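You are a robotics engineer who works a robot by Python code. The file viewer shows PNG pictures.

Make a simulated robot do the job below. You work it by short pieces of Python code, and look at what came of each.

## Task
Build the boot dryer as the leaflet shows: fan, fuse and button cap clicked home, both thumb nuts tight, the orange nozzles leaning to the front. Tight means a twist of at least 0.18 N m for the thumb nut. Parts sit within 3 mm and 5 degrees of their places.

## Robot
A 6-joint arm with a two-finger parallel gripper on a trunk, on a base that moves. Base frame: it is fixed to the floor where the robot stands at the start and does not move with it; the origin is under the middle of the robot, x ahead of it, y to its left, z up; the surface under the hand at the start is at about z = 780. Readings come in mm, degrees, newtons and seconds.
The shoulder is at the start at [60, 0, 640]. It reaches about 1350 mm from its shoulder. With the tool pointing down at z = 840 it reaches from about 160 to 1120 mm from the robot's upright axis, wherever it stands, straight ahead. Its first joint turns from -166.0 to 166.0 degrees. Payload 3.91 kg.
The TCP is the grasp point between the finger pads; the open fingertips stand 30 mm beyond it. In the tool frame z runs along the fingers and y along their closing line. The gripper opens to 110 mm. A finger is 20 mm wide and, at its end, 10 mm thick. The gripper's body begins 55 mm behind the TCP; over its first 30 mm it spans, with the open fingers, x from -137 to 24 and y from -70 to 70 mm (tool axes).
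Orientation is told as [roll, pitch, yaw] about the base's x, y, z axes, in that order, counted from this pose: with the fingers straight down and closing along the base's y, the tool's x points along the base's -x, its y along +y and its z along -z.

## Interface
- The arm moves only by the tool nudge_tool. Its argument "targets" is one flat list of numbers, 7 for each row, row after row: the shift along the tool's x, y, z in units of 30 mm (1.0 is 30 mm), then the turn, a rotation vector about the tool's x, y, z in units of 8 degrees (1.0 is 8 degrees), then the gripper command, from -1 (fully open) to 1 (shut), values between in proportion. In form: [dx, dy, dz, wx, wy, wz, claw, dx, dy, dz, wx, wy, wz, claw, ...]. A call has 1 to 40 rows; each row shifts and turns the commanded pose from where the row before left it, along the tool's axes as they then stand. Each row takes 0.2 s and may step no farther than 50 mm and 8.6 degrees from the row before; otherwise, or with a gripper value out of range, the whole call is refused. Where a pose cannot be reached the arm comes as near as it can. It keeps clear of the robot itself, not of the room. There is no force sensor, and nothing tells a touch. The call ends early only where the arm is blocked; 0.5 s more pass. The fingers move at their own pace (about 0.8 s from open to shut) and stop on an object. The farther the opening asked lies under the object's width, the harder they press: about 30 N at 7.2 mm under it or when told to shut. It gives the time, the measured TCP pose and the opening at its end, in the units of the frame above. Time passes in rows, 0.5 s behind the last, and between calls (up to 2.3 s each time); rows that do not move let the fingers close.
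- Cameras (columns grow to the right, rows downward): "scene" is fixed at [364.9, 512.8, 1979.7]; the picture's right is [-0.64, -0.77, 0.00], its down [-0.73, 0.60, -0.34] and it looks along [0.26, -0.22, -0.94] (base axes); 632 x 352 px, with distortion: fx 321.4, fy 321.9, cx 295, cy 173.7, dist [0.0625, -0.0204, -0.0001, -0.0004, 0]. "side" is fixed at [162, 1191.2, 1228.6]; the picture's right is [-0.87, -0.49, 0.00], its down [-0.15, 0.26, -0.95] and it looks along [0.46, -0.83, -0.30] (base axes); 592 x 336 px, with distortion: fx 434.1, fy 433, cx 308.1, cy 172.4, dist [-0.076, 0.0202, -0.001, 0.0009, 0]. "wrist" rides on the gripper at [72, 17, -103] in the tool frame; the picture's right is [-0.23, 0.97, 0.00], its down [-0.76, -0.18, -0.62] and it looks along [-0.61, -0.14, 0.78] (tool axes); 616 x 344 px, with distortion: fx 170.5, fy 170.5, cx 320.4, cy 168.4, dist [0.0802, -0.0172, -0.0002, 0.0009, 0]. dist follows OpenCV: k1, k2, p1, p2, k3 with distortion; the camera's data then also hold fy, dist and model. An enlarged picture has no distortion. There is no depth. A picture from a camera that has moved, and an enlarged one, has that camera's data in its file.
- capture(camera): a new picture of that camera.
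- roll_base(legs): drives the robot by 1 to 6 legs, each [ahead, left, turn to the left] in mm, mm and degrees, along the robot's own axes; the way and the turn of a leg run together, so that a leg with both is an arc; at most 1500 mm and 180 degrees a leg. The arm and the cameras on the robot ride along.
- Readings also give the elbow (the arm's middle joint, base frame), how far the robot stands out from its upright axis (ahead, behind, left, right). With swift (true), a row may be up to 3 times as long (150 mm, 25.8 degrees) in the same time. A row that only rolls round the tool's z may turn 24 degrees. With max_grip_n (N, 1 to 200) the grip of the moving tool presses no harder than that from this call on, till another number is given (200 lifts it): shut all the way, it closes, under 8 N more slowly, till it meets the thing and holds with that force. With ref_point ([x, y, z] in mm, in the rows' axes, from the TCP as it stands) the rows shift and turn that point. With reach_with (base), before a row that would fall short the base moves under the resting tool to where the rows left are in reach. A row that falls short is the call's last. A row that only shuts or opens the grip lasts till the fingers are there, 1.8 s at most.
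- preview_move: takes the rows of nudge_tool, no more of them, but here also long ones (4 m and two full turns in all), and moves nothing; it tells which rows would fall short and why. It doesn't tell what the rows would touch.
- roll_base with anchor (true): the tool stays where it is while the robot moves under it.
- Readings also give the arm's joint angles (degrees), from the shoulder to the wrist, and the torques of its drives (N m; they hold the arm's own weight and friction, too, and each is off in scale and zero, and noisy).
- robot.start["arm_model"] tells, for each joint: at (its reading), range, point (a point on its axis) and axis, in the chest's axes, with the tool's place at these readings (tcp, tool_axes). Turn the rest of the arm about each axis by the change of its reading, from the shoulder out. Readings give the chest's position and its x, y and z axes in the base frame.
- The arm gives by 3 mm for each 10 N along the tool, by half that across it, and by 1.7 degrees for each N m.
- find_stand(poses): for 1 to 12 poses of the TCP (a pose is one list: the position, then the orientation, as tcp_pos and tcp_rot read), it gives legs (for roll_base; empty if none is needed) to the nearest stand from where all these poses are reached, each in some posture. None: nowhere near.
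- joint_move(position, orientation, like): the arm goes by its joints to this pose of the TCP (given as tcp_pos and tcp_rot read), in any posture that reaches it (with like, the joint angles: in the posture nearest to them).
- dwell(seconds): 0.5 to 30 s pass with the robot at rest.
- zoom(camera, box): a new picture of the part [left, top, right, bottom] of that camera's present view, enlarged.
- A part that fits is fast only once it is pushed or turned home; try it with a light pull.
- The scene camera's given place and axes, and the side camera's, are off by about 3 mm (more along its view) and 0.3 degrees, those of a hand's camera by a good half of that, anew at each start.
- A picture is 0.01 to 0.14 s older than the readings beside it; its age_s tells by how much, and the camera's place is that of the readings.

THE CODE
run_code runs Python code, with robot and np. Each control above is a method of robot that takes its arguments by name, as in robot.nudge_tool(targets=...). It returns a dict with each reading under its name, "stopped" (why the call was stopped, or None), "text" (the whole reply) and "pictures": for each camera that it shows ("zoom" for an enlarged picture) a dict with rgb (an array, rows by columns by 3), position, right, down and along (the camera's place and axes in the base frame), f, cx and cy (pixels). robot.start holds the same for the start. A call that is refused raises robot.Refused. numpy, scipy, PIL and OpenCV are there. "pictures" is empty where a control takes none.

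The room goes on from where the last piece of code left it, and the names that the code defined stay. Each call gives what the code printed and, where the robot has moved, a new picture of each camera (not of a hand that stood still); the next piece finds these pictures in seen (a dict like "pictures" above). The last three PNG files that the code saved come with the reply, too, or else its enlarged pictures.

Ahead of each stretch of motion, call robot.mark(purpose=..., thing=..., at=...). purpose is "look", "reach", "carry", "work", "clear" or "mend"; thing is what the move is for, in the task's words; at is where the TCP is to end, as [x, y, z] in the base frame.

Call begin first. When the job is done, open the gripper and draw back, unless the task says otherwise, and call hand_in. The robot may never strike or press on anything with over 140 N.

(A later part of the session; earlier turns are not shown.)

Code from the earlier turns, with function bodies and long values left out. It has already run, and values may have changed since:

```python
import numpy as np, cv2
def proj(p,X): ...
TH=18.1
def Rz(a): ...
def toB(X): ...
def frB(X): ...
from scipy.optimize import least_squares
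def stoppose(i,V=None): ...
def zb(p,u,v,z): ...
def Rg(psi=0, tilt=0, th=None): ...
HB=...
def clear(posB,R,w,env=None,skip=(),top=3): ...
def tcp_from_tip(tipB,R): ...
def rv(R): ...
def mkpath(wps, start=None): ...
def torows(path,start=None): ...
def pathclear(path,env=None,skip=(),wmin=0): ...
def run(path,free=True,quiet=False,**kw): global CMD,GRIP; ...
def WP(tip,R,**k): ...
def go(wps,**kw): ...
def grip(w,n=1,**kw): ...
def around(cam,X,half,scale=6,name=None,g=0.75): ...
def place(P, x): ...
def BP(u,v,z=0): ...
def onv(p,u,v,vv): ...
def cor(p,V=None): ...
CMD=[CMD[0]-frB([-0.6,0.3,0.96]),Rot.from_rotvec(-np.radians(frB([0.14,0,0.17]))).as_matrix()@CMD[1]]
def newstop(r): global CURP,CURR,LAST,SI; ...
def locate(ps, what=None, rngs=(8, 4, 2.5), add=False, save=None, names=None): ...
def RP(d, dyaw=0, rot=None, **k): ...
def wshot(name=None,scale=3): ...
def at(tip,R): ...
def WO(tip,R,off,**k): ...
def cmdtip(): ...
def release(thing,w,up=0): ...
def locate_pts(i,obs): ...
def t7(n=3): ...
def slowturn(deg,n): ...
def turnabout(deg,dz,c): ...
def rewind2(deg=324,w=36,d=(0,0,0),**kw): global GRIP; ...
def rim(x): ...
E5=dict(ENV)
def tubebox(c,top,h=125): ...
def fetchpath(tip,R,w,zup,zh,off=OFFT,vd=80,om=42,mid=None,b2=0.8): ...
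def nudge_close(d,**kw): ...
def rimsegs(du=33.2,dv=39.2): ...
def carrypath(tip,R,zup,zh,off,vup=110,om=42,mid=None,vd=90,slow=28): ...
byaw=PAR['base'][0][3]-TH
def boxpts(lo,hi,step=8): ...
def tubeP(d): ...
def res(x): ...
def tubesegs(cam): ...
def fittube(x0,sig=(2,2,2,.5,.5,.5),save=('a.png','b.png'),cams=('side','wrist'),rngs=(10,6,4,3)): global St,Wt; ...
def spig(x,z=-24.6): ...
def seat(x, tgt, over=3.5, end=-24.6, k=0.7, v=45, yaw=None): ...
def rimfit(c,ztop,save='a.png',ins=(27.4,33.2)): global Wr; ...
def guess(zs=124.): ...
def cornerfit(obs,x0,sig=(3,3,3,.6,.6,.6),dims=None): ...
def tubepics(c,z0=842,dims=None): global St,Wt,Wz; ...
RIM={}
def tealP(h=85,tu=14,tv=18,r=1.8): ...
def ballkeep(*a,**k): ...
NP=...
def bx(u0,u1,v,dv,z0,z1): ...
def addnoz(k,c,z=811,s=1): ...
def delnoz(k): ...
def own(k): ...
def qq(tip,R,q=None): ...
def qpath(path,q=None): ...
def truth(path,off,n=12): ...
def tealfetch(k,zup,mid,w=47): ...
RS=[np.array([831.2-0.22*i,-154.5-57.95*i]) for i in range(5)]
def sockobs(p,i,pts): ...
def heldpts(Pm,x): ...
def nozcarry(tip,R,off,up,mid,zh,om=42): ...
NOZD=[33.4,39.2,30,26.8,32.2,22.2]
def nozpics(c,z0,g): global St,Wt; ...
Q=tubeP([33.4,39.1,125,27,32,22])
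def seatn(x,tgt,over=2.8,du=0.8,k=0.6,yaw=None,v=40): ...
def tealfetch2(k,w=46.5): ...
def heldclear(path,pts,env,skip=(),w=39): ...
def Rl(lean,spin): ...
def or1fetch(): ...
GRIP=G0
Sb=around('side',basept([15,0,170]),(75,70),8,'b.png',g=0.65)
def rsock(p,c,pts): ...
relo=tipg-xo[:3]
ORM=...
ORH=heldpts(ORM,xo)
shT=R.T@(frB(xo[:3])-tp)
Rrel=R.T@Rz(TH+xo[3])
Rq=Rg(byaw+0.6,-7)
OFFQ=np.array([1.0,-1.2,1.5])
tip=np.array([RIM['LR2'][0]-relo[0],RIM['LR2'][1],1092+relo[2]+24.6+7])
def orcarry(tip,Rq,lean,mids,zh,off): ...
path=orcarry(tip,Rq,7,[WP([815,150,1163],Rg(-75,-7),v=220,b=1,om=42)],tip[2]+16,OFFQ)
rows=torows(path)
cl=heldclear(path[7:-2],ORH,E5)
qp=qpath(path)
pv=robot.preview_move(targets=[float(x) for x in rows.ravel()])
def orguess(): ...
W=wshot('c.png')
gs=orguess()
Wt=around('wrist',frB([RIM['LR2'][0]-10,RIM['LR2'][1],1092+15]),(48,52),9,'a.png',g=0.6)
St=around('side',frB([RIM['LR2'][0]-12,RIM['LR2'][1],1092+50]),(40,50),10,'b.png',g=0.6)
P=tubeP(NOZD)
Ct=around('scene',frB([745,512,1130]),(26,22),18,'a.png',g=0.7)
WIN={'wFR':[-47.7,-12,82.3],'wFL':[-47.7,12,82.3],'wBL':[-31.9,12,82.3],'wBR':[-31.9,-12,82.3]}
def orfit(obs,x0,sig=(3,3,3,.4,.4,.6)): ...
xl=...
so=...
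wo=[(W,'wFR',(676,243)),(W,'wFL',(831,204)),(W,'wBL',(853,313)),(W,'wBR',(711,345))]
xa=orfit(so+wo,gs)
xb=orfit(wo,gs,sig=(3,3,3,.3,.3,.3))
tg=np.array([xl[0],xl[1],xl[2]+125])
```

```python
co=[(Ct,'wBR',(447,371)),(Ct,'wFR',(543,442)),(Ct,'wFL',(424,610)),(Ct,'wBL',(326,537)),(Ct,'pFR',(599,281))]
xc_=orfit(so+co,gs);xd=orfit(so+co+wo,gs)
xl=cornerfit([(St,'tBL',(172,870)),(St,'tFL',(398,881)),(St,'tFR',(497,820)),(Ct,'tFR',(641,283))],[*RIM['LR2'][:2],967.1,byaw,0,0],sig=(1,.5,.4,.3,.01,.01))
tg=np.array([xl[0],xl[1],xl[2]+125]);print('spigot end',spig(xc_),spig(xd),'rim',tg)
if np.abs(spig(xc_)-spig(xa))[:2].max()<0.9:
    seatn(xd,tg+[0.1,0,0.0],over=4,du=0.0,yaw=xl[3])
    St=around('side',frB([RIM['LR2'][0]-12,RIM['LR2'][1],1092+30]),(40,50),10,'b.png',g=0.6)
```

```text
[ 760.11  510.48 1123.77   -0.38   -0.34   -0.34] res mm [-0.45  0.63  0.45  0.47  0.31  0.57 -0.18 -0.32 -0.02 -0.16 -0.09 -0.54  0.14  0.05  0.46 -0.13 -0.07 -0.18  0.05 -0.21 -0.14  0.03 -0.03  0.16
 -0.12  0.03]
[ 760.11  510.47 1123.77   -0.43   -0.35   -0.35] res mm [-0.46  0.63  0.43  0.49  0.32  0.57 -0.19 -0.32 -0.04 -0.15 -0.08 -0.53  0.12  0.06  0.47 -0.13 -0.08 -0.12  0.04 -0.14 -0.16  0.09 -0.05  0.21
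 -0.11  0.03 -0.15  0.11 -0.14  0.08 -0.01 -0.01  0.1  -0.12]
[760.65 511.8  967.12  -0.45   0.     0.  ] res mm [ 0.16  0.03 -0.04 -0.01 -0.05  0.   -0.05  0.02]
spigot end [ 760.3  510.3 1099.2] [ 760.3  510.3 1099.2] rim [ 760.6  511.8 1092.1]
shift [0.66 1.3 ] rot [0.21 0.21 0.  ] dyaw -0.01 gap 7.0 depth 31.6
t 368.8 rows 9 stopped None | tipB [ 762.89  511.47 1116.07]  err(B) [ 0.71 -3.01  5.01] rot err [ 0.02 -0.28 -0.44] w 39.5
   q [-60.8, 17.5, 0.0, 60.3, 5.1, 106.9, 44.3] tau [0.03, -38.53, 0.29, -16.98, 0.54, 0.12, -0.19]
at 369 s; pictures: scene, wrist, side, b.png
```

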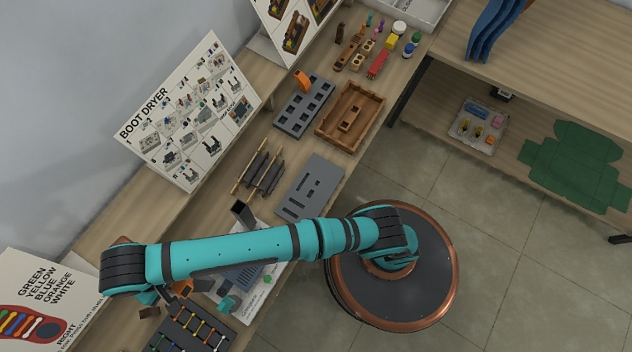

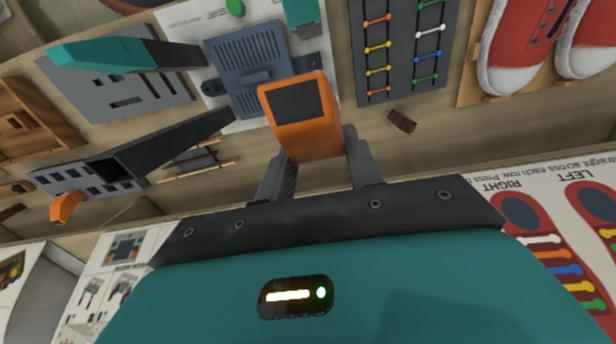

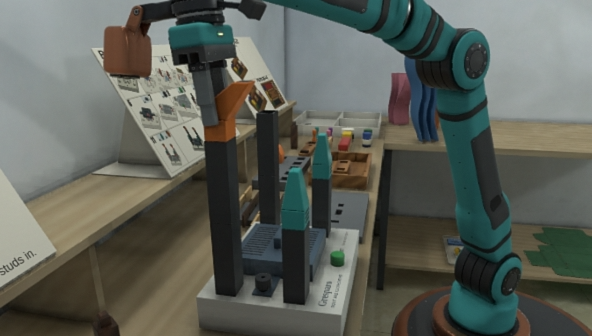

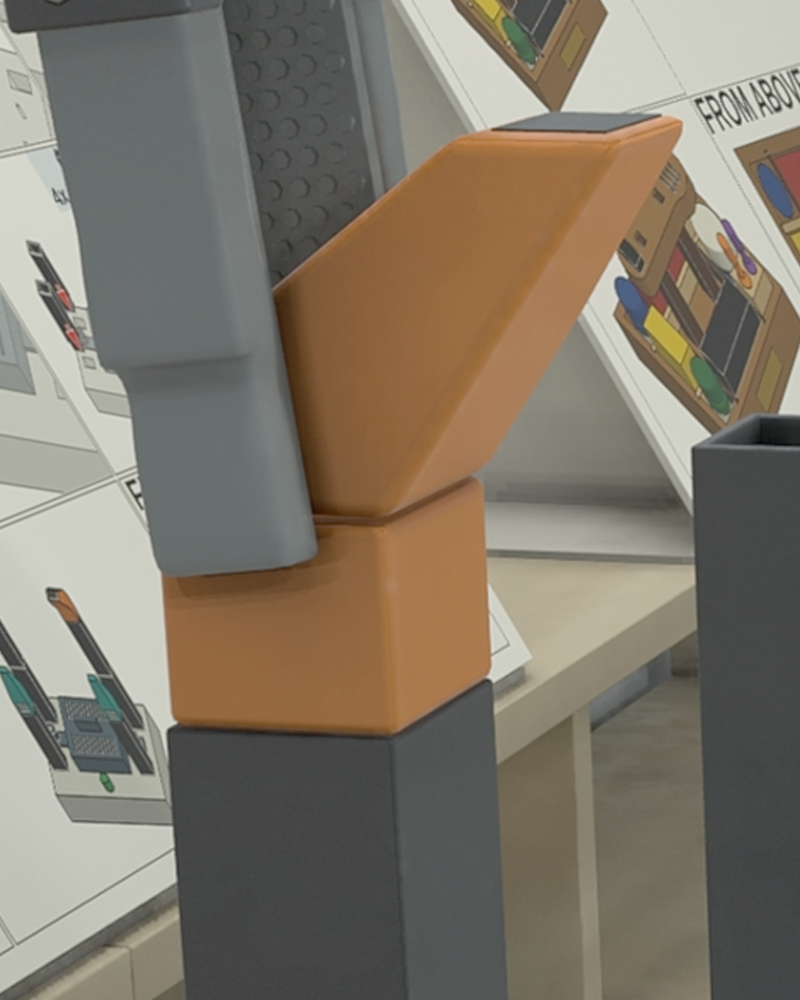

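```python
tp7,R7=stoppose(Sb['stop'])
for uv in [(357,55),(329,12),(395,44)]:
    for vv in(-220,-250):
        X=frB(onv(Sb,*uv,vv));q=R7.T@(X-tp7);print(uv,vv,q.round(1),'support',round(q@[0.737,0,0.675],1))
print('model support',(HB['cam']@[0.737,0,0.675]).max())
ps=dict(seen['side']);ps['cam']='side';ps['stop']=SI
print('teal hover, lowest point of the camera',onv(ps,414,187.5,546).round(1),'TCP z 1029.6')
addnoz('orL',RIM['LR2'],1092.1,s=-1)
for t_ in(12,13,14):
    for ut,zt in[(894,839),(892,839),(892,842)]:
        R=Rg(-180,-t_);print(t_,ut,zt,clear(toB(tcp_from_tip([ut,NP['or2'][1],zt],R)),R,54,E5,skip=own('or2'),top=2),[float(qq([RIM['RR2'][0]+898.7-ut,RIM['RR2'][1],1092+zt-811+dz],Rg(0,-t_),[-55,10,0,70,0,100,45])[0][5]) for dz in(0,30,38)])
```

```text
(357, 55) -220 [ 81.9   5.2 -98.9] support -6.4
(357, 55) -250 [ 91.3  35.1 -92.6] support 4.8
(329, 12) -220 [  94.6    5.2 -114. ] support -7.2
(329, 12) -250 [ 104.3   35.2 -108. ] support 4.0
(395, 44) -220 [  66.8    5.2 -105.6] support -22.0
(395, 44) -250 [ 75.9  35.2 -99.4] support -11.1
model support 3.6062973695292797
teal hover, lowest point of the camera [ 487.   546.  1047.4] TCP z 1029.6
12 894 839 [(6.6, 'cam', 'leaf2'), (25.9, 'fingers', 'rack')] [109.0, 112.3, 113.3]
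12 892 839 [(8.3, 'cam', 'leaf2'), (25.9, 'fingers', 'rack')] [109.0, 112.4, 113.3]
12 892 842 [(9.8, 'cam', 'leaf2'), (28.9, 'fingers', 'rack')] [109.3, 112.7, 113.7]
13 894 839 [(9.4, 'cam', 'leaf2'), (25.8, 'fingers', 'rack')] [109.8, 113.2, 114.1]
13 892 839 [(11.1, 'cam', 'leaf2'), (25.8, 'fingers', 'rack')] [109.9, 113.3, 114.2]
13 892 842 [(12.6, 'cam', 'leaf2'), (28.8, 'fingers', 'rack')] [110.2, 113.6, 114.5]
14 894 839 [(12.2, 'cam', 'leaf2'), (25.6, 'fingers', 'rack')] [110.7, 114.1, 115.0]
14 892 839 [(13.9, 'cam', 'leaf2'), (25.6, 'fingers', 'rack')] [110.8, 114.1, 115.1]
14 892 842 [(15.4, 'cam', 'leaf2'), (28.6, 'fingers', 'rack')] [111.1, 114.5, 115.4]
at 369 s; pictures: none, as the robot has not moved
```

```python
Ro2=Rg(-180+0.5,-12);OFFO=np.array([-4.6,-5.2,2.4])
g2=np.array([894.5,-328.5,837.5]);axo=toB(Ro2[:,2])
def or2fetch():
    t=cmdtip()
    return mkpath([WP(t+[52,0,42],CMD[1],v=110,b=1),WP([825,130,1090],Rg(-88,-9),v=220,b=1,om=42),WO(g2-axo*100+[-12,0,0],Ro2,OFFO,v=220,b=1,om=42),WO(g2-axo*45,Ro2,OFFO,v=80)])
G0=GRIP;GRIP=54;path=or2fetch();GRIP=G0
rows=torows(path);print(len(path),np.linalg.norm(rows[:,3:6],axis=1).max()*8)
tr=truth(path,OFFO,25)
cl=pathclear(tr[3:],E5,skip=own('or2'));print(cl,pathclear([(p+frB([0.8,-2.5,1]),R,w) for p,R,w in path[:5]],E5))
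print(np.c_[np.array([toB(p+30*R[:,2]) for p,R,w in path]),qpath(path)].round(0))
pv=robot.preview_move(targets=[float(x) for x in rows.ravel()]);print(pv['text'][:300])
```

```text
31 8.224098129935994
[(24.5, 'fingers', 'RR2'), (32.0, 'fingers', 'orL_2'), (33.6, 'fingers', 'orL_3'), (33.8, 'fingers', 'orL_1')] [(7.2, 'fingers', 'orL_4'), (7.3, 'fingers', 'orL_0'), (7.3, 'fingers', 'orL_1'), (7.3, 'fingers', 'orL_2')]
[[ 767.  514. 1115.  -61.   19.    0.   59.    5.  107.   44.]
 [ 783.  514. 1128.  -60.   21.    0.   55.    5.  110.   43.]
 [ 799.  514. 1141.  -59.   23.    0.   50.    5.  112.   43.]
 [ 812.  508. 1150.  -58.   24.    0.   47.    6.  114.   43.]
 [ 815.  487. 1148.  -56.   22.    0.   50.    6.  113.   47.]
 [ 815.  452. 1143.  -54.   19.    0.   56.    6.  110.   52.]
 [ 816.  416. 1137.  -52.   16.    0.   61.    7.  107.   58.]
 [ 817.  381. 1131.  -49.   13.    0.   65.    7.  105.   63.]
 [ 818.  345. 1125.  -46.   11.    0.   69.    8.  103.   69.]
 [ 819.  309. 1119.  -43.    8.    0.   73.    8.  101.   74.]
 [ 820.  273. 1113.  -40.    6.    0.   76.    8.   99.   79.]
 [ 821.  237. 1108.  -37.    5.    0.   78.    9.   98.   84.]
 [ 823.  201. 1102.  -34.    3.    0.   81.    9.   96.   88.]
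 [ 824.  165. 1096.  -30.    2.    0.   83.    9.   95.   93.]
 [ 826.  128. 1087.  -27.    1.    0.   85.    9.   93.   98.]
 [ 829.   89. 1075.  -23.   -0.    0.   87.    9.   91.  102.]
 [ 833.   48. 1061.  -19.   -1.    0.   89.    9.   88.  106.]
 [ 837.    8. 1047.  -15.   -1.    0.   91.    9.   86.  110.]
 [ 841.  -33. 1033.  -11.   -1.    0.   93.    9.   84.  114.]
 [ 845.  -73. 1019.   -8.   -1.    0.   94.    9.   81.  118.]
 [ 848. -114. 1005.   -4.   -0.    0.   95.    9.   79.  122.]
 [ 852. -155.  991.   -1.    1.    0.   95.    8.   77.  127.]
 [ 856. -196.  977.    2.    2.    0.   96.    8.   75.  132.]
 [ 859. -237.  963.    5.    3.    0.   95.    8.   73.  137.]
 [ 863. -278.  949.    8.    5.    0.   95.    7.   71.  142.]
 [ 866. -309.  936.   10.    6.    0.   95.    7.   69.  146.]
 [ 871. -323.  923.   11.    7.    0.   95.    6.   68.  148.]
 [ 877. -323.  909.   11.    8.    0.   95.    6.   66.  149.]
 [ 883. -323.  894.   11.    9.    0.   96.    6.   65.  149.]
 [ 888. -323.  883.   10.   10.    0.   96.    6.   64.  149.]
 [ 890. -323.  879.   10.   10.    0.   96.    6.   63.  149.]]
every row is in reach
at 369 s; pictures: scene, wrist, side
```

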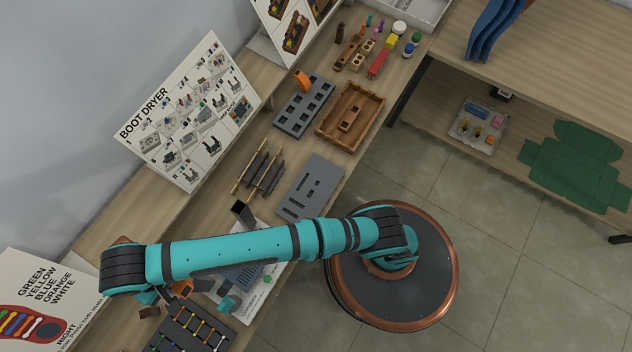

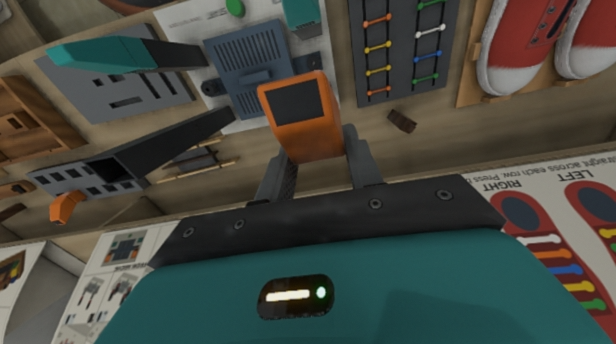

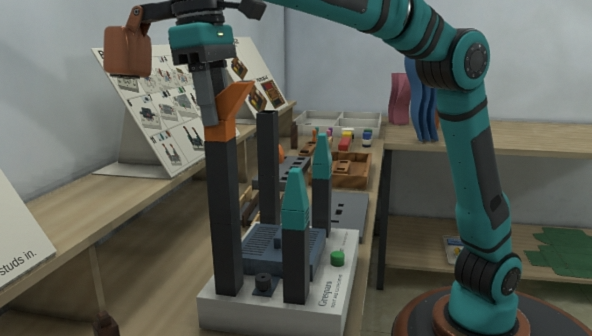

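```python
def or2fetch():
    t=cmdtip()
    return mkpath([WP(t+[54,0,27],CMD[1],v=100,b=0.9),WP([826,130,1092],Rg(-88,-9),v=220,b=1,om=42),WO(g2-axo*100+[-12,0,0],Ro2,OFFO,v=220,b=1,om=42),WO(g2-axo*45,Ro2,OFFO,v=80)])
G0=GRIP;GRIP=54;path=or2fetch();GRIP=G0
cl=pathclear(truth(path,OFFO,25)[3:],E5,skip=own('or2'));print(cl,qpath(path)[:,5].max())
if cl[0][0]>14:
    release('orange nozzle',54,up=3)
    path=or2fetch()
    robot.mark(purpose='reach',thing='orange nozzle',at=at(g2,Ro2))
    r=run(path)
```

```text
[(21.2, 'fingers', 'RR2'), (29.5, 'fingers', 'orL_0'), (30.2, 'fingers', 'orL_1'), (31.7, 'fingers', 'orL')] 112.39474165179526
t 369.5 rows 2 stopped None | tipB [ 763.22  511.25 1116.25]  err(B) [ 1.06 -3.22  2.18] rot err [ 0.01 -0.25 -0.44] w 54.4
t 377.0 rows 31 stopped None | tipB [ 884.49 -326.93  882.31]  err(B) [-5.39 -3.55  3.16] rot err [ 0.08 -0.26 -0.37] w 54.4
   q [10.8, 8.8, 0.0, 96.9, 6.7, 63.5, 148.6] tau [-0.62, -33.78, 1.08, -20.77, 0.44, -0.03, -0.22]
at 377 s; pictures: scene, wrist, side
```

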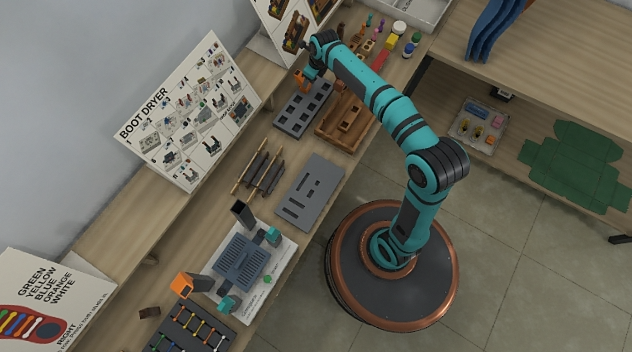

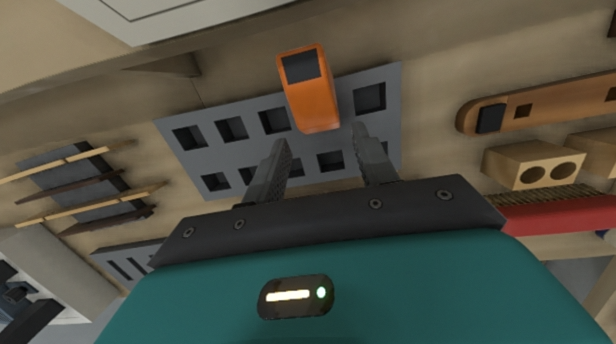

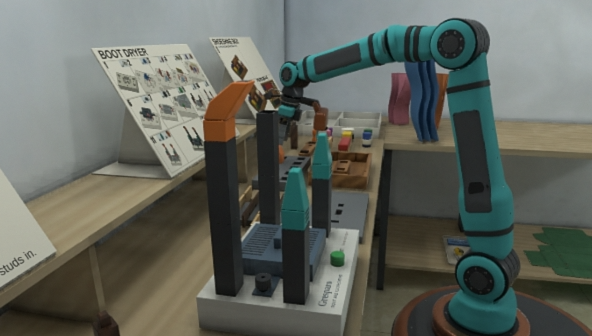

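```python
W=wshot('a.png')
Sb=around('side',frB([930,-320,985]),(40,34),12,'b.png',g=0.8)
So=around('side',frB([745,512,1130]),(36,42),10,'c.png',g=0.7)
```

```text
at 377 s; pictures: a.png, b.png, c.png
```

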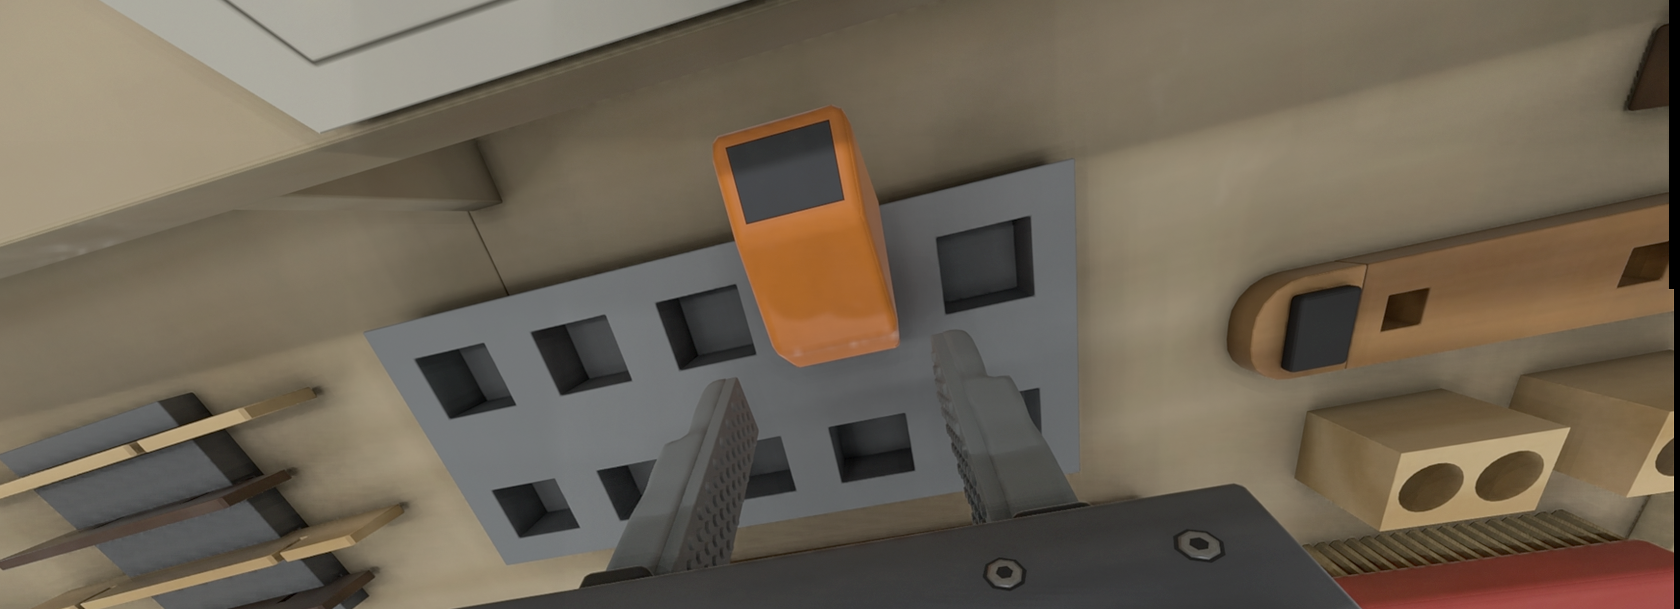

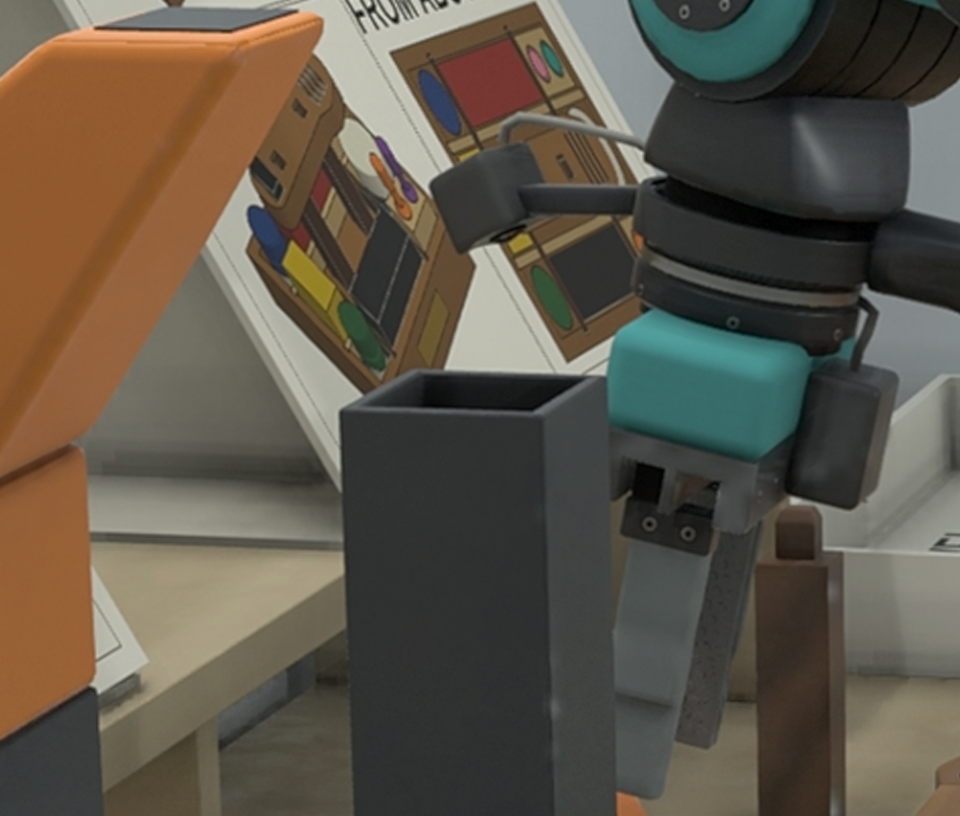

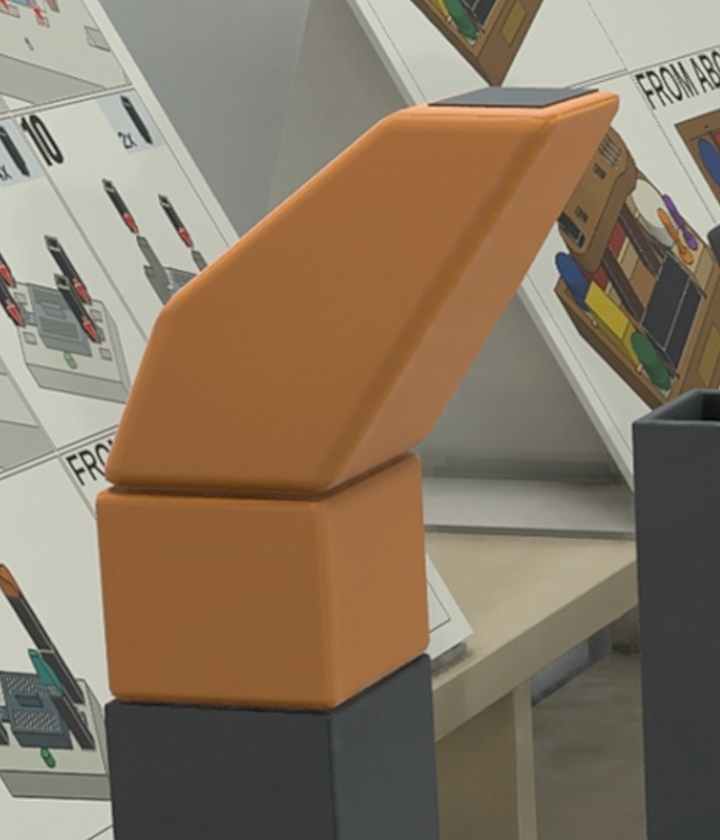

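```python
R6=np.array([898.4,-386.4])
off=locate_pts(SI,rsock(W,NP['teal2'],[(655,303),(736,285),(756,353),(680,369)])+rsock(W,NP['or1'],[(530,332),(606,315),(632,380),(561,394)])+rsock(W,NP['teal1'],[(414,359),(485,343),(516,404),(450,418)])+rsock(W,R6,[(936,238),(1031,215),(1034,296),(945,315)])+rsock(W,RS[3],[(829,426),(906,413),(915,471),(842,483)]))
tp,R=stoppose(SI);tipn=toB(tp+30*R[:,2]);print('rot err',np.degrees(toB(rv(R@CMD[1].T))).round(2),'hand yaw',np.degrees(np.arctan2(*toB(R[:,1])[[0,1]]*[1,-1])).round(2))
X=np.array([zb(W,*p,893.3) for p in [(725,149),(829,120),(845,199),(747,224)]]);print('window',X.mean(0).round(1))
print('leaflet corner',zb(W,319,132,954).round(1),zb(W,735,0,954).round(1))
mv=g2-tipn;print('move',mv.round(1))
nl=np.array([-0.870,0,0.492])
for uv in[(462,252),(430,186)]:
    for vv in(-332,-347,-362): 
        X=onv(Sb,*uv,vv);print(uv,vv,X.round(0),'gap at the grasp',round((X+mv-[950.5,0,954])@nl,1))
```

```text
seen tip [ 884.15 -328.2   882.28] minus cmd [-5.6  -4.82  3.17] res [ 1.04  0.03 -0.43 -0.8  -0.02  0.13  0.35  0.43  1.1   0.1  -1.17 -0.37 -0.45 -0.52  0.15  0.67  0.98  0.12 -1.49 -0.13 -0.38  0.04 -0.07  0.22
  0.52  0.35 -1.13  1.29  0.18 -1.27  1.22 -1.35  0.43  2.07 -0.71  0.66  0.27 -1.07  0.99 -0.5 ]
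rot err [ 0.1 -0.2 -0.3] hand yaw 0.22
window [ 938.7 -328.6  893.3]
leaflet corner [ 950.7 -279.9  954. ] [ 950.6 -335.2  954. ]
move [ 10.4  -0.3 -44.8]
(462, 252) -332 [ 937. -332. 1026.] gap at the grasp 15.9
(462, 252) -347 [ 942. -347. 1024.] gap at the grasp 11.0
(462, 252) -362 [ 946. -362. 1022.] gap at the grasp 6.1
(430, 186) -332 [ 946. -332. 1044.] gap at the grasp 17.3
(430, 186) -347 [ 951. -347. 1042.] gap at the grasp 12.4
(430, 186) -362 [ 955. -362. 1041.] gap at the grasp 7.5
at 377 s; pictures: none, as the robot has not moved
```

```python
mv=np.array([9.9,-0.3,-44.3])
go([RP(mv,-0.2,v=45)])
W=wshot('a.png')
Sb=around('side',frB([930,-320,985]),(40,34),12,'b.png',g=0.8)
```

```text
t 379.0 rows 8 stopped None | tipB [ 894.33 -327.97  836.89]  err(B) [-5.43 -4.26  2.04] rot err [ 0.09 -0.23 -0.65] w 54.4
   q [10.4, 10.6, 0.0, 99.4, 6.8, 59.2, 149.0] tau [-0.39, -35.6, 0.47, -19.69, 0.44, -0.07, -0.11]
at 379 s; pictures: scene, wrist, side, a.png, b.png
```

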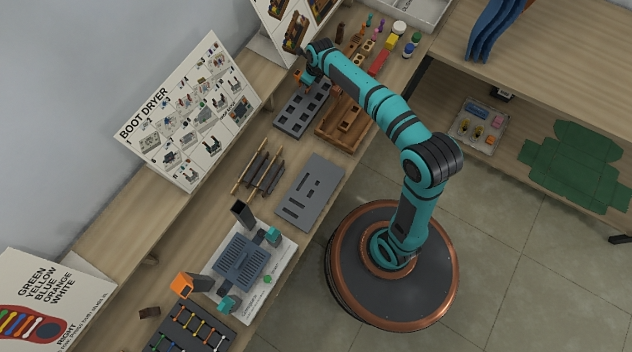

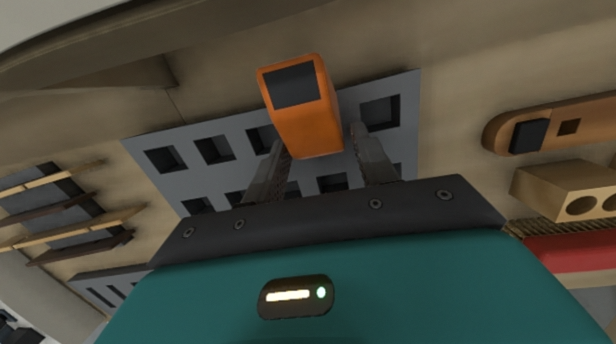

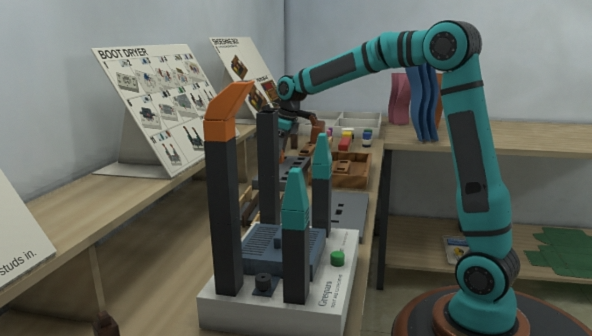

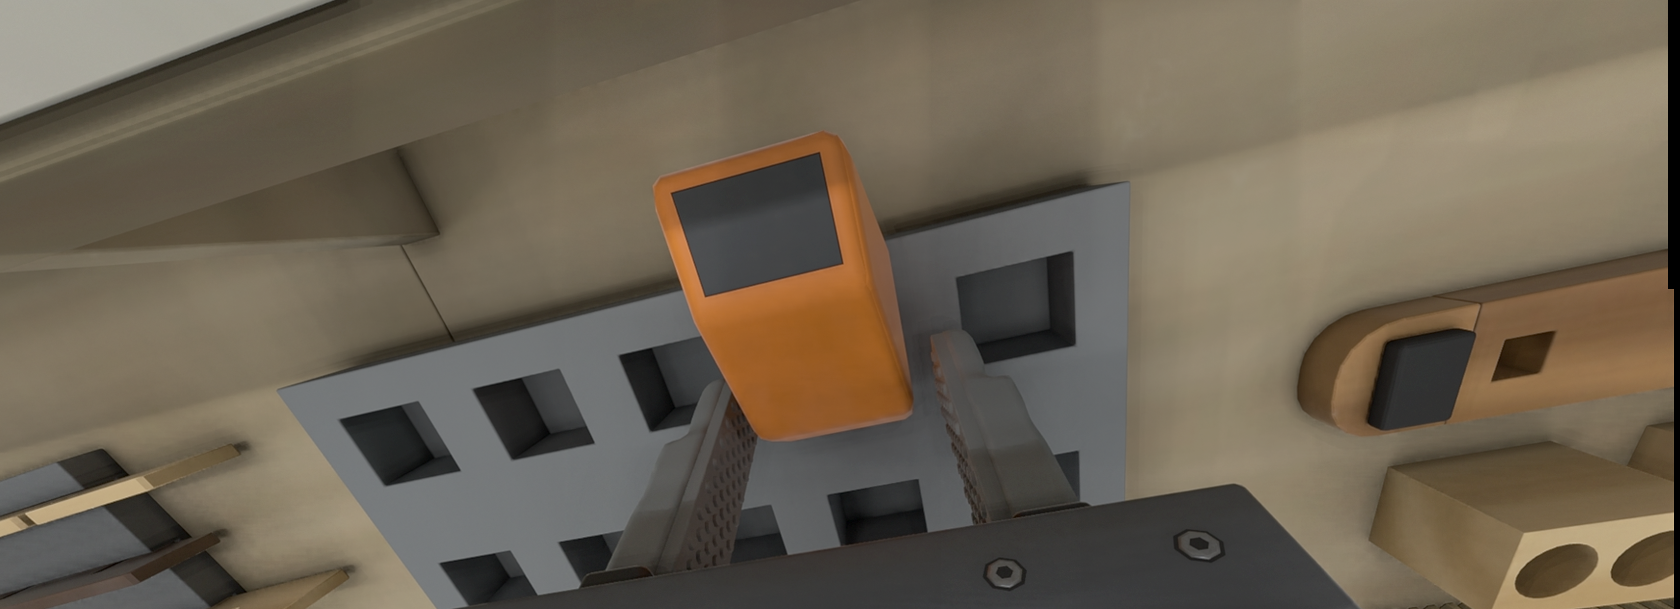

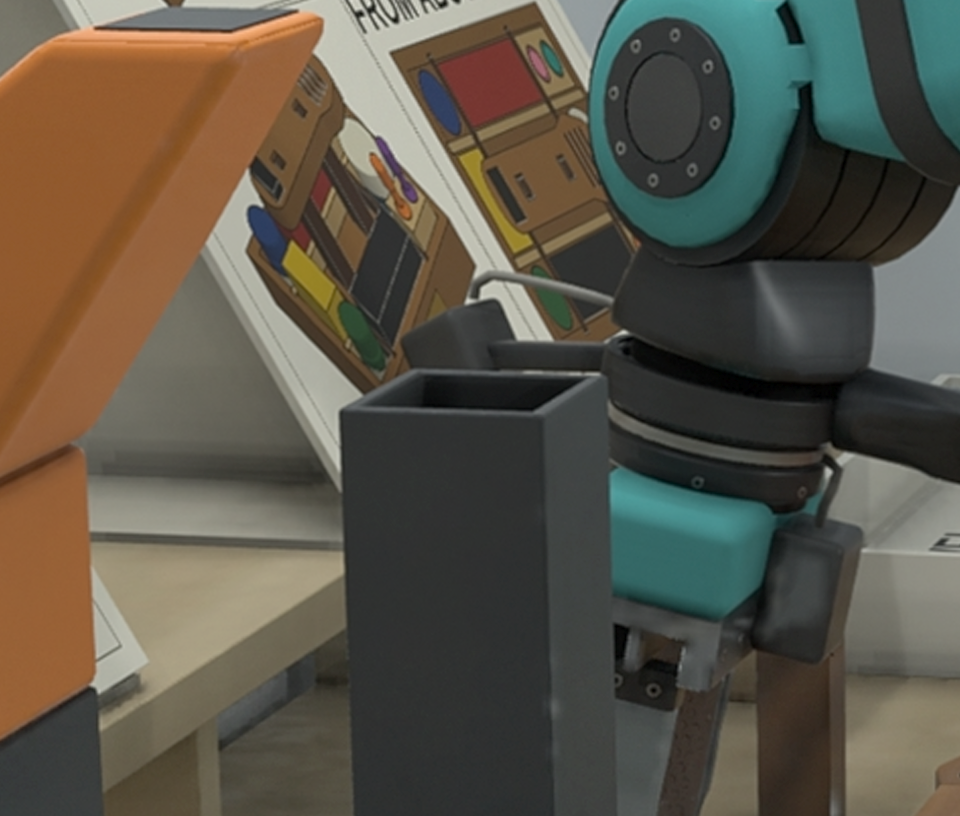

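```python
off=locate_pts(SI,rsock(W,NP['teal2'],[(618,355),None,None,(651,431)])+rsock(W,NP['or1'],[(472,389),(559,369),(594,443),(512,460)])+rsock(W,NP['teal1'],[(339,420),(418,401),(460,471),(385,486)])+rsock(W,R6,[(956,277),(1074,251),(1075,345),None])+rsock(W,RS[3],[(828,494),(918,479),None,None]))
tp,R=stoppose(SI);tipg=toB(tp+30*R[:,2])
X=np.array([zb(W,*p,893.3) for p in [(671,193),(820,153),(843,263),(705,297)]]);print('window',X.mean(0).round(1),'hand yaw',np.degrees(np.arctan2(*toB(R[:,1])[[0,1]]*[1,-1])).round(2))
xo=np.array([X.mean(0)[0]-39.8,X.mean(0)[1]+0.1,811,-0.2,0,0]);relo=tipg-xo[:3];print('tip - shoulder',relo)
ORH=heldpts(ORM,xo);shT=R.T@(frB(xo[:3])-tp);Rrel=R.T@Rz(TH+xo[3])
r=grip(0) if abs(relo[1])<0.8 else nudge_close([0,-relo[1],0])
assert 35<r['width']<41
if abs(relo[1])>=0.8: shT[1]=0
W2=wshot('a.png')
delnoz('or2')
Rq=Rg(byaw+0.55,-12.15)
OFFQ=np.array([-0.6,-1.8,1.2])
tip=np.array([RIM['RR2'][0]-relo[0],RIM['RR2'][1],1092.1+relo[2]+24.6+6.5])
path=orcarry(tip,Rq,12,[WP([800,-20,1085],Rg(-85,-12),v=220,b=1,om=42),WP([770,190,tip[2]+9],Rg(-10,-12),v=220,b=1,om=42)],tip[2]+11,OFFQ)
rows=torows(path);print(len(path),np.linalg.norm(rows[:,3:6],axis=1).max()*8)
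print(heldclear(truth(path,[-5.4,-4.8,2.6],1)[:12],ORH,E5,skip=('rack','bench')),heldclear(path[12:-2],ORH,E5))
print(np.c_[np.array([toB(p+30*R[:,2]) for p,R,w in path]),qpath(path)].round(0))
pv=robot.preview_move(targets=[float(x) for x in rows.ravel()]);print(pv['text'][:300])
```

```text
seen tip [ 894.24 -328.28  837.42] minus cmd [-5.41 -4.6   2.61] res [ 0.75  0.51 -0.23 -0.22  0.46  0.35 -0.55  0.09 -0.25 -0.78  0.19 -0.66 -0.18  0.28 -0.6   0.75 -0.18 -1.17 -0.13 -0.42  0.92  0.94 -1.41 -0.22
  0.61 -1.54  0.55  1.71  0.33  0.56]
window [ 938.5 -328.6  893.3] hand yaw -0.36
tip - shoulder [-4.4  0.2 26.4]
t 379.9 rows 1 stopped None | tipB [ 895.07 -327.11  837.26]  err(B) [-4.66 -3.45  2.43] rot err [ 0.19 -0.16 -0.68] w 39.5
   q [10.4, 10.7, 0.0, 99.3, 6.7, 59.4, 149.1] tau [-0.66, -35.49, 0.42, -20.18, 0.56, 0.05, -0.16]
34 8.2133332049685
[(0.7, 'cam', 'leaf2'), (7.8, 'held', 'shelf'), (20.5, 'held', 'leaf2'), (23.6, 'cam', 'shelf')] [(16.2, 'held', 'RR2'), (65.0, 'fingers', 'RR2'), (92.2, 'held', 'shelf'), (100.0, 'fingers', 'shelf')]
[[ 900. -324.  837.   10.   11.    0.   99.    7.   59.  149.]
 [ 900. -324.  844.   10.   11.    0.   98.    7.   60.  149.]
 [ 900. -324.  853.   10.   11.    0.   98.    7.   61.  149.]
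 [ 900. -324.  862.   10.   11.    0.   97.    6.   62.  149.]
 [ 900. -324.  867.   10.   11.    0.   96.    6.   62.  149.]
 [ 892. -324.  872.   10.   10.    0.   97.    6.   63.  149.]
 [ 870. -324.  882.   11.    8.    0.   98.    7.   63.  148.]
 [ 848. -323.  893.   12.    6.    0.  100.    7.   64.  147.]
 [ 839. -313.  903.   12.    5.    0.  100.    7.   65.  144.]
 [ 836. -292.  916.   11.    4.    0.  100.    8.   67.  139.]
 [ 833. -265.  933.    9.    2.    0.  100.    9.   70.  132.]
 [ 830. -239.  949.    7.    1.    0.   99.   10.   72.  126.]
 [ 827. -212.  965.    6.    0.    0.   98.   11.   75.  119.]
 [ 823. -185.  982.    4.   -0.    0.   98.   11.   78.  113.]
 [ 820. -159.  998.    2.   -1.    0.   97.   12.   81.  108.]
 [ 816. -133. 1014.   -0.   -1.    0.   95.   12.   84.  102.]
 [ 812. -107. 1031.   -3.   -2.    0.   94.   12.   86.   96.]
 [ 809.  -80. 1047.   -5.   -2.    0.   92.   12.   89.   91.]
 [ 805.  -55. 1063.   -8.   -2.    0.   91.   12.   92.   86.]
 [ 801.  -29. 1078.  -10.   -2.    0.   89.   12.   95.   81.]
 [ 798.   -5. 1090.  -13.   -2.    0.   88.   12.   97.   75.]
 [ 794.   19. 1098.  -15.   -1.    0.   86.   11.   99.   70.]
 [ 791.   42. 1106.  -18.   -1.    0.   85.   11.  101.   65.]
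 [ 787.   65. 1115.  -20.   -1.    0.   84.   10.  103.   59.]
 [ 784.   88. 1123.  -23.   -0.    0.   82.   10.  105.   54.]
 [ 781.  111. 1131.  -26.    1.    0.   81.    9.  107.   48.]
 [ 777.  134. 1139.  -29.    1.    0.   79.    8.  109.   43.]
 [ 774.  157. 1147.  -31.    2.    0.   77.    7.  110.   37.]
 [ 772.  177. 1154.  -34.    3.    0.   76.    7.  112.   32.]
 [ 770.  192. 1158.  -35.    3.    0.   75.    6.  113.   30.]
 [ 767.  228. 1159.  -39.    5.    0.   73.    6.  113.   28.]
 [ 764.  268. 1159.  -43.    6.    0.   71.    6.  113.   28.]
 [ 763.  277. 1153.  -44.    6.    0.   72.    6.  113.   27.]
 [ 763.  277. 1148.  -44.    6.    0.   72.    6.  112.   27.]]
every row is in reach
at 380 s; pictures: scene, wrist, side, a.png
```

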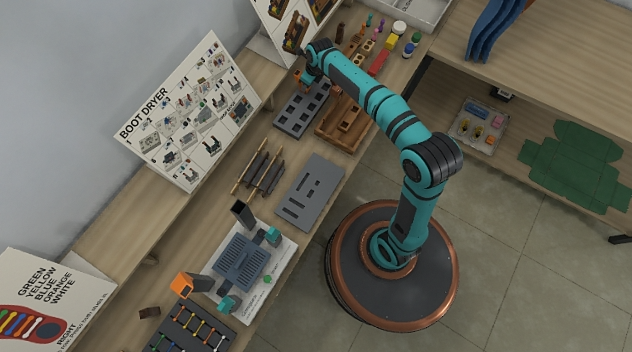

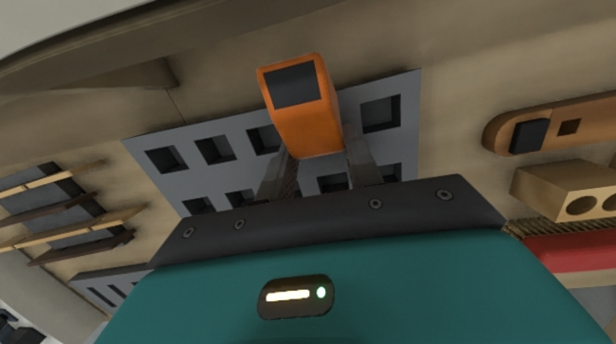

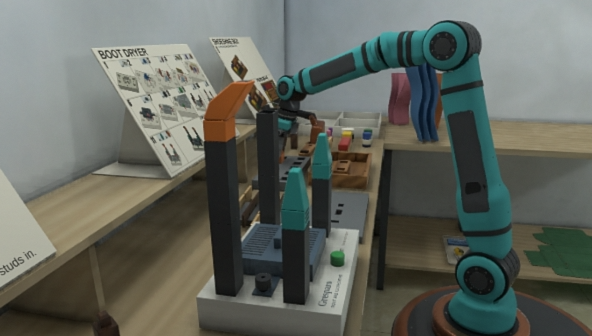

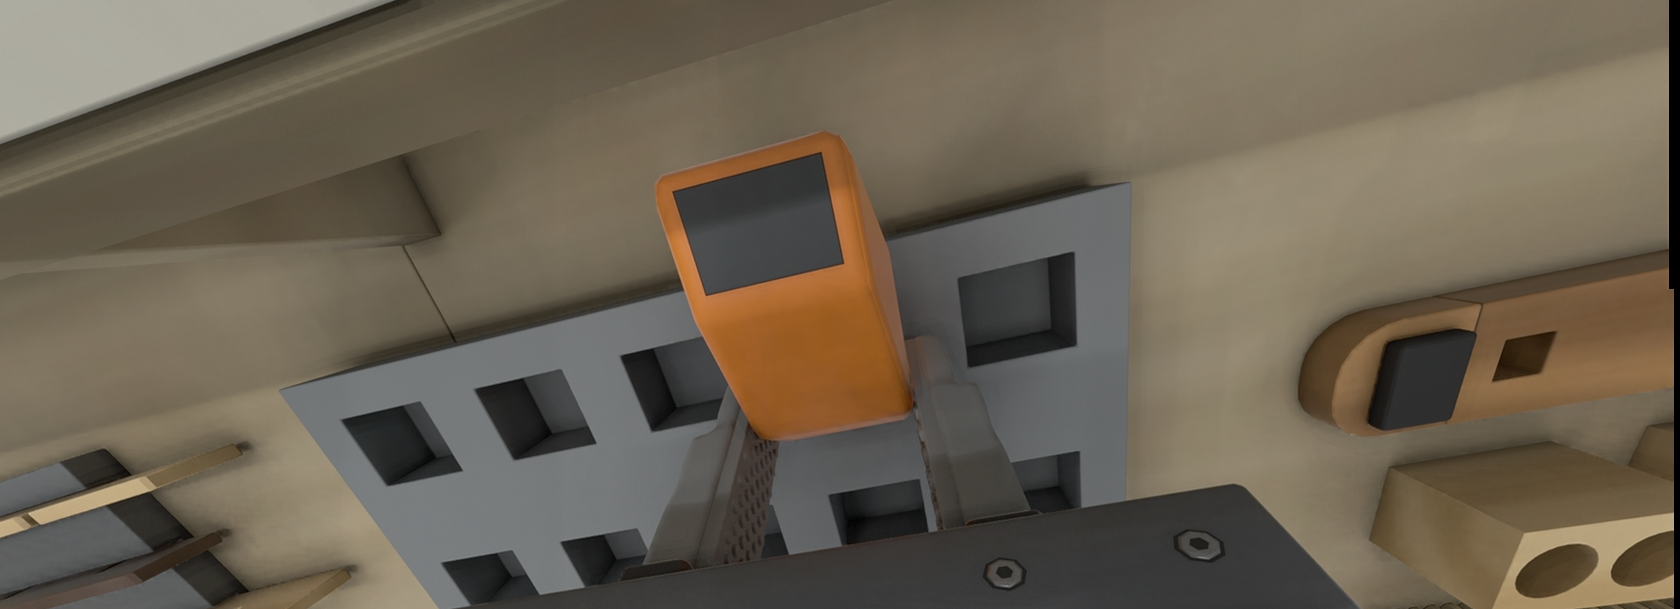

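```python
robot.mark(purpose='carry',thing='orange nozzle',at=at([tip[0],tip[1],1092.1+relo[2]],Rq))
r=run(path)
```

```text
t 387.8 rows 34 stopped None | tipB [ 762.35  273.4  1150.84]  err(B) [-0.61 -3.42  2.41] rot err [-0.22  0.04 -0.52] w 39.5
   q [-43.6, 5.7, 0.0, 72.4, 5.5, 112.7, 27.5] tau [-0.29, -31.51, 0.7, -18.86, 0.4, 0.21, -0.24]
at 388 s; pictures: scene, wrist, side
```

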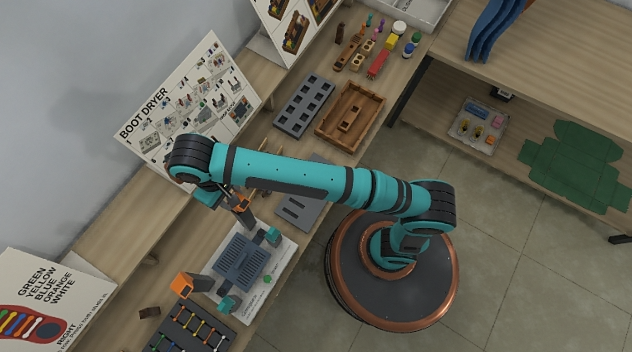

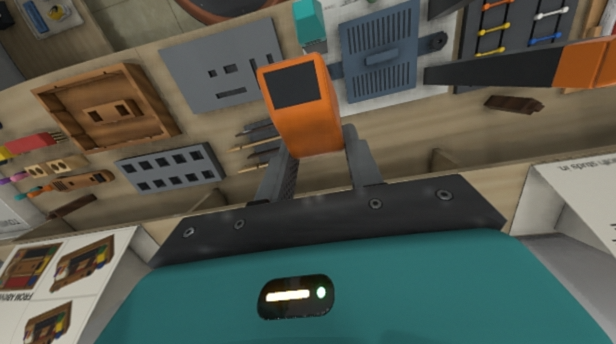

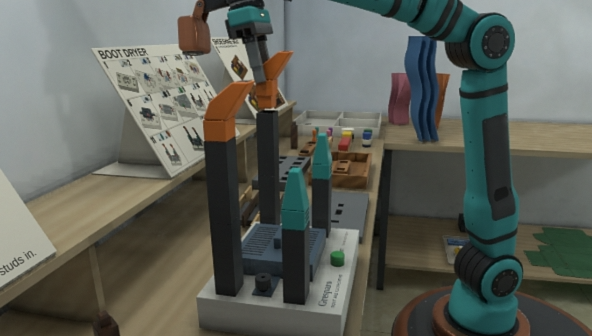

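```python
W=wshot('c.png');locate(W)
gs=orguess();print(gs.round(2))
St=around('side',frB([RIM['RR2'][0]-12,RIM['RR2'][1],1092+50]),(32,40),12,'b.png',g=0.6)
Ct=around('scene',frB([745,275,1130]),(26,22),18,'a.png',g=0.7)
P=dict(tubeP(NOZD));P.update({k:np.array(v,float) for k,v in WIN.items()});xl=[*RIM['RR2'][:2],967.1,byaw,0,0]
for p,nm,ks in [(W,'W',list(WIN)),(St,'St',['sBL','sFL','sFR','pBL','pFL','pFR','tFL','tFR']),(Ct,'Ct',list(WIN)+['pFL','pFR','sFL'])]:
    print(nm,{k:tuple(proj(cor(p),place(P[k][None],gs))[0].round().astype(int).tolist()) for k in ks})
    print(' low',{k:tuple(proj(cor(p),place(Q[k][None],xl))[0].round().astype(int).tolist()) for k in ['tBL','tFL','tFR','tBR']})
```

```text
stop145 [ 0.05  0.19  0.11  0.03 -0.01  0.04] +- [0.49 0.55 0.64 0.07 0.08 0.08] n 39 med 0.1
  seen tip [ 762.47  273.58 1150.95]  minus cmd [-0.51 -3.3   2.53] [-0.19  0.03 -0.47]
[ 758.1  273.8 1124.5   -0.2   -0.1   -0. ]
W {'wFR': (671, 193), 'wFL': (820, 152), 'wBL': (844, 263), 'wBR': (705, 297)}
 low {'tBL': (905, 360), 'tFL': (890, 273), 'tFR': (789, 296), 'tBR': (811, 379)}
St {'sBL': (179, 599), 'sFL': (384, 604), 'sFR': (448, 573), 'pBL': (210, 737), 'pFL': (373, 742), 'pFR': (426, 711), 'tFL': (379, 409), 'tFR': (444, 385)}
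 low {'tBL': (184, 805), 'tFL': (387, 812), 'tFR': (451, 772), 'tBR': (256, 766)}
Ct {'wFR': (637, 313), 'wFL': (536, 456), 'wBL': (443, 396), 'wBR': (544, 254), 'pFL': (442, 518), 'pFR': (563, 349), 'sFL': (422, 516)}
 low {'tBL': (281, 457), 'tFL': (452, 570), 'tFR': (598, 366), 'tBR': (427, 256)}
at 388 s; pictures: c.png, b.png, a.png
```

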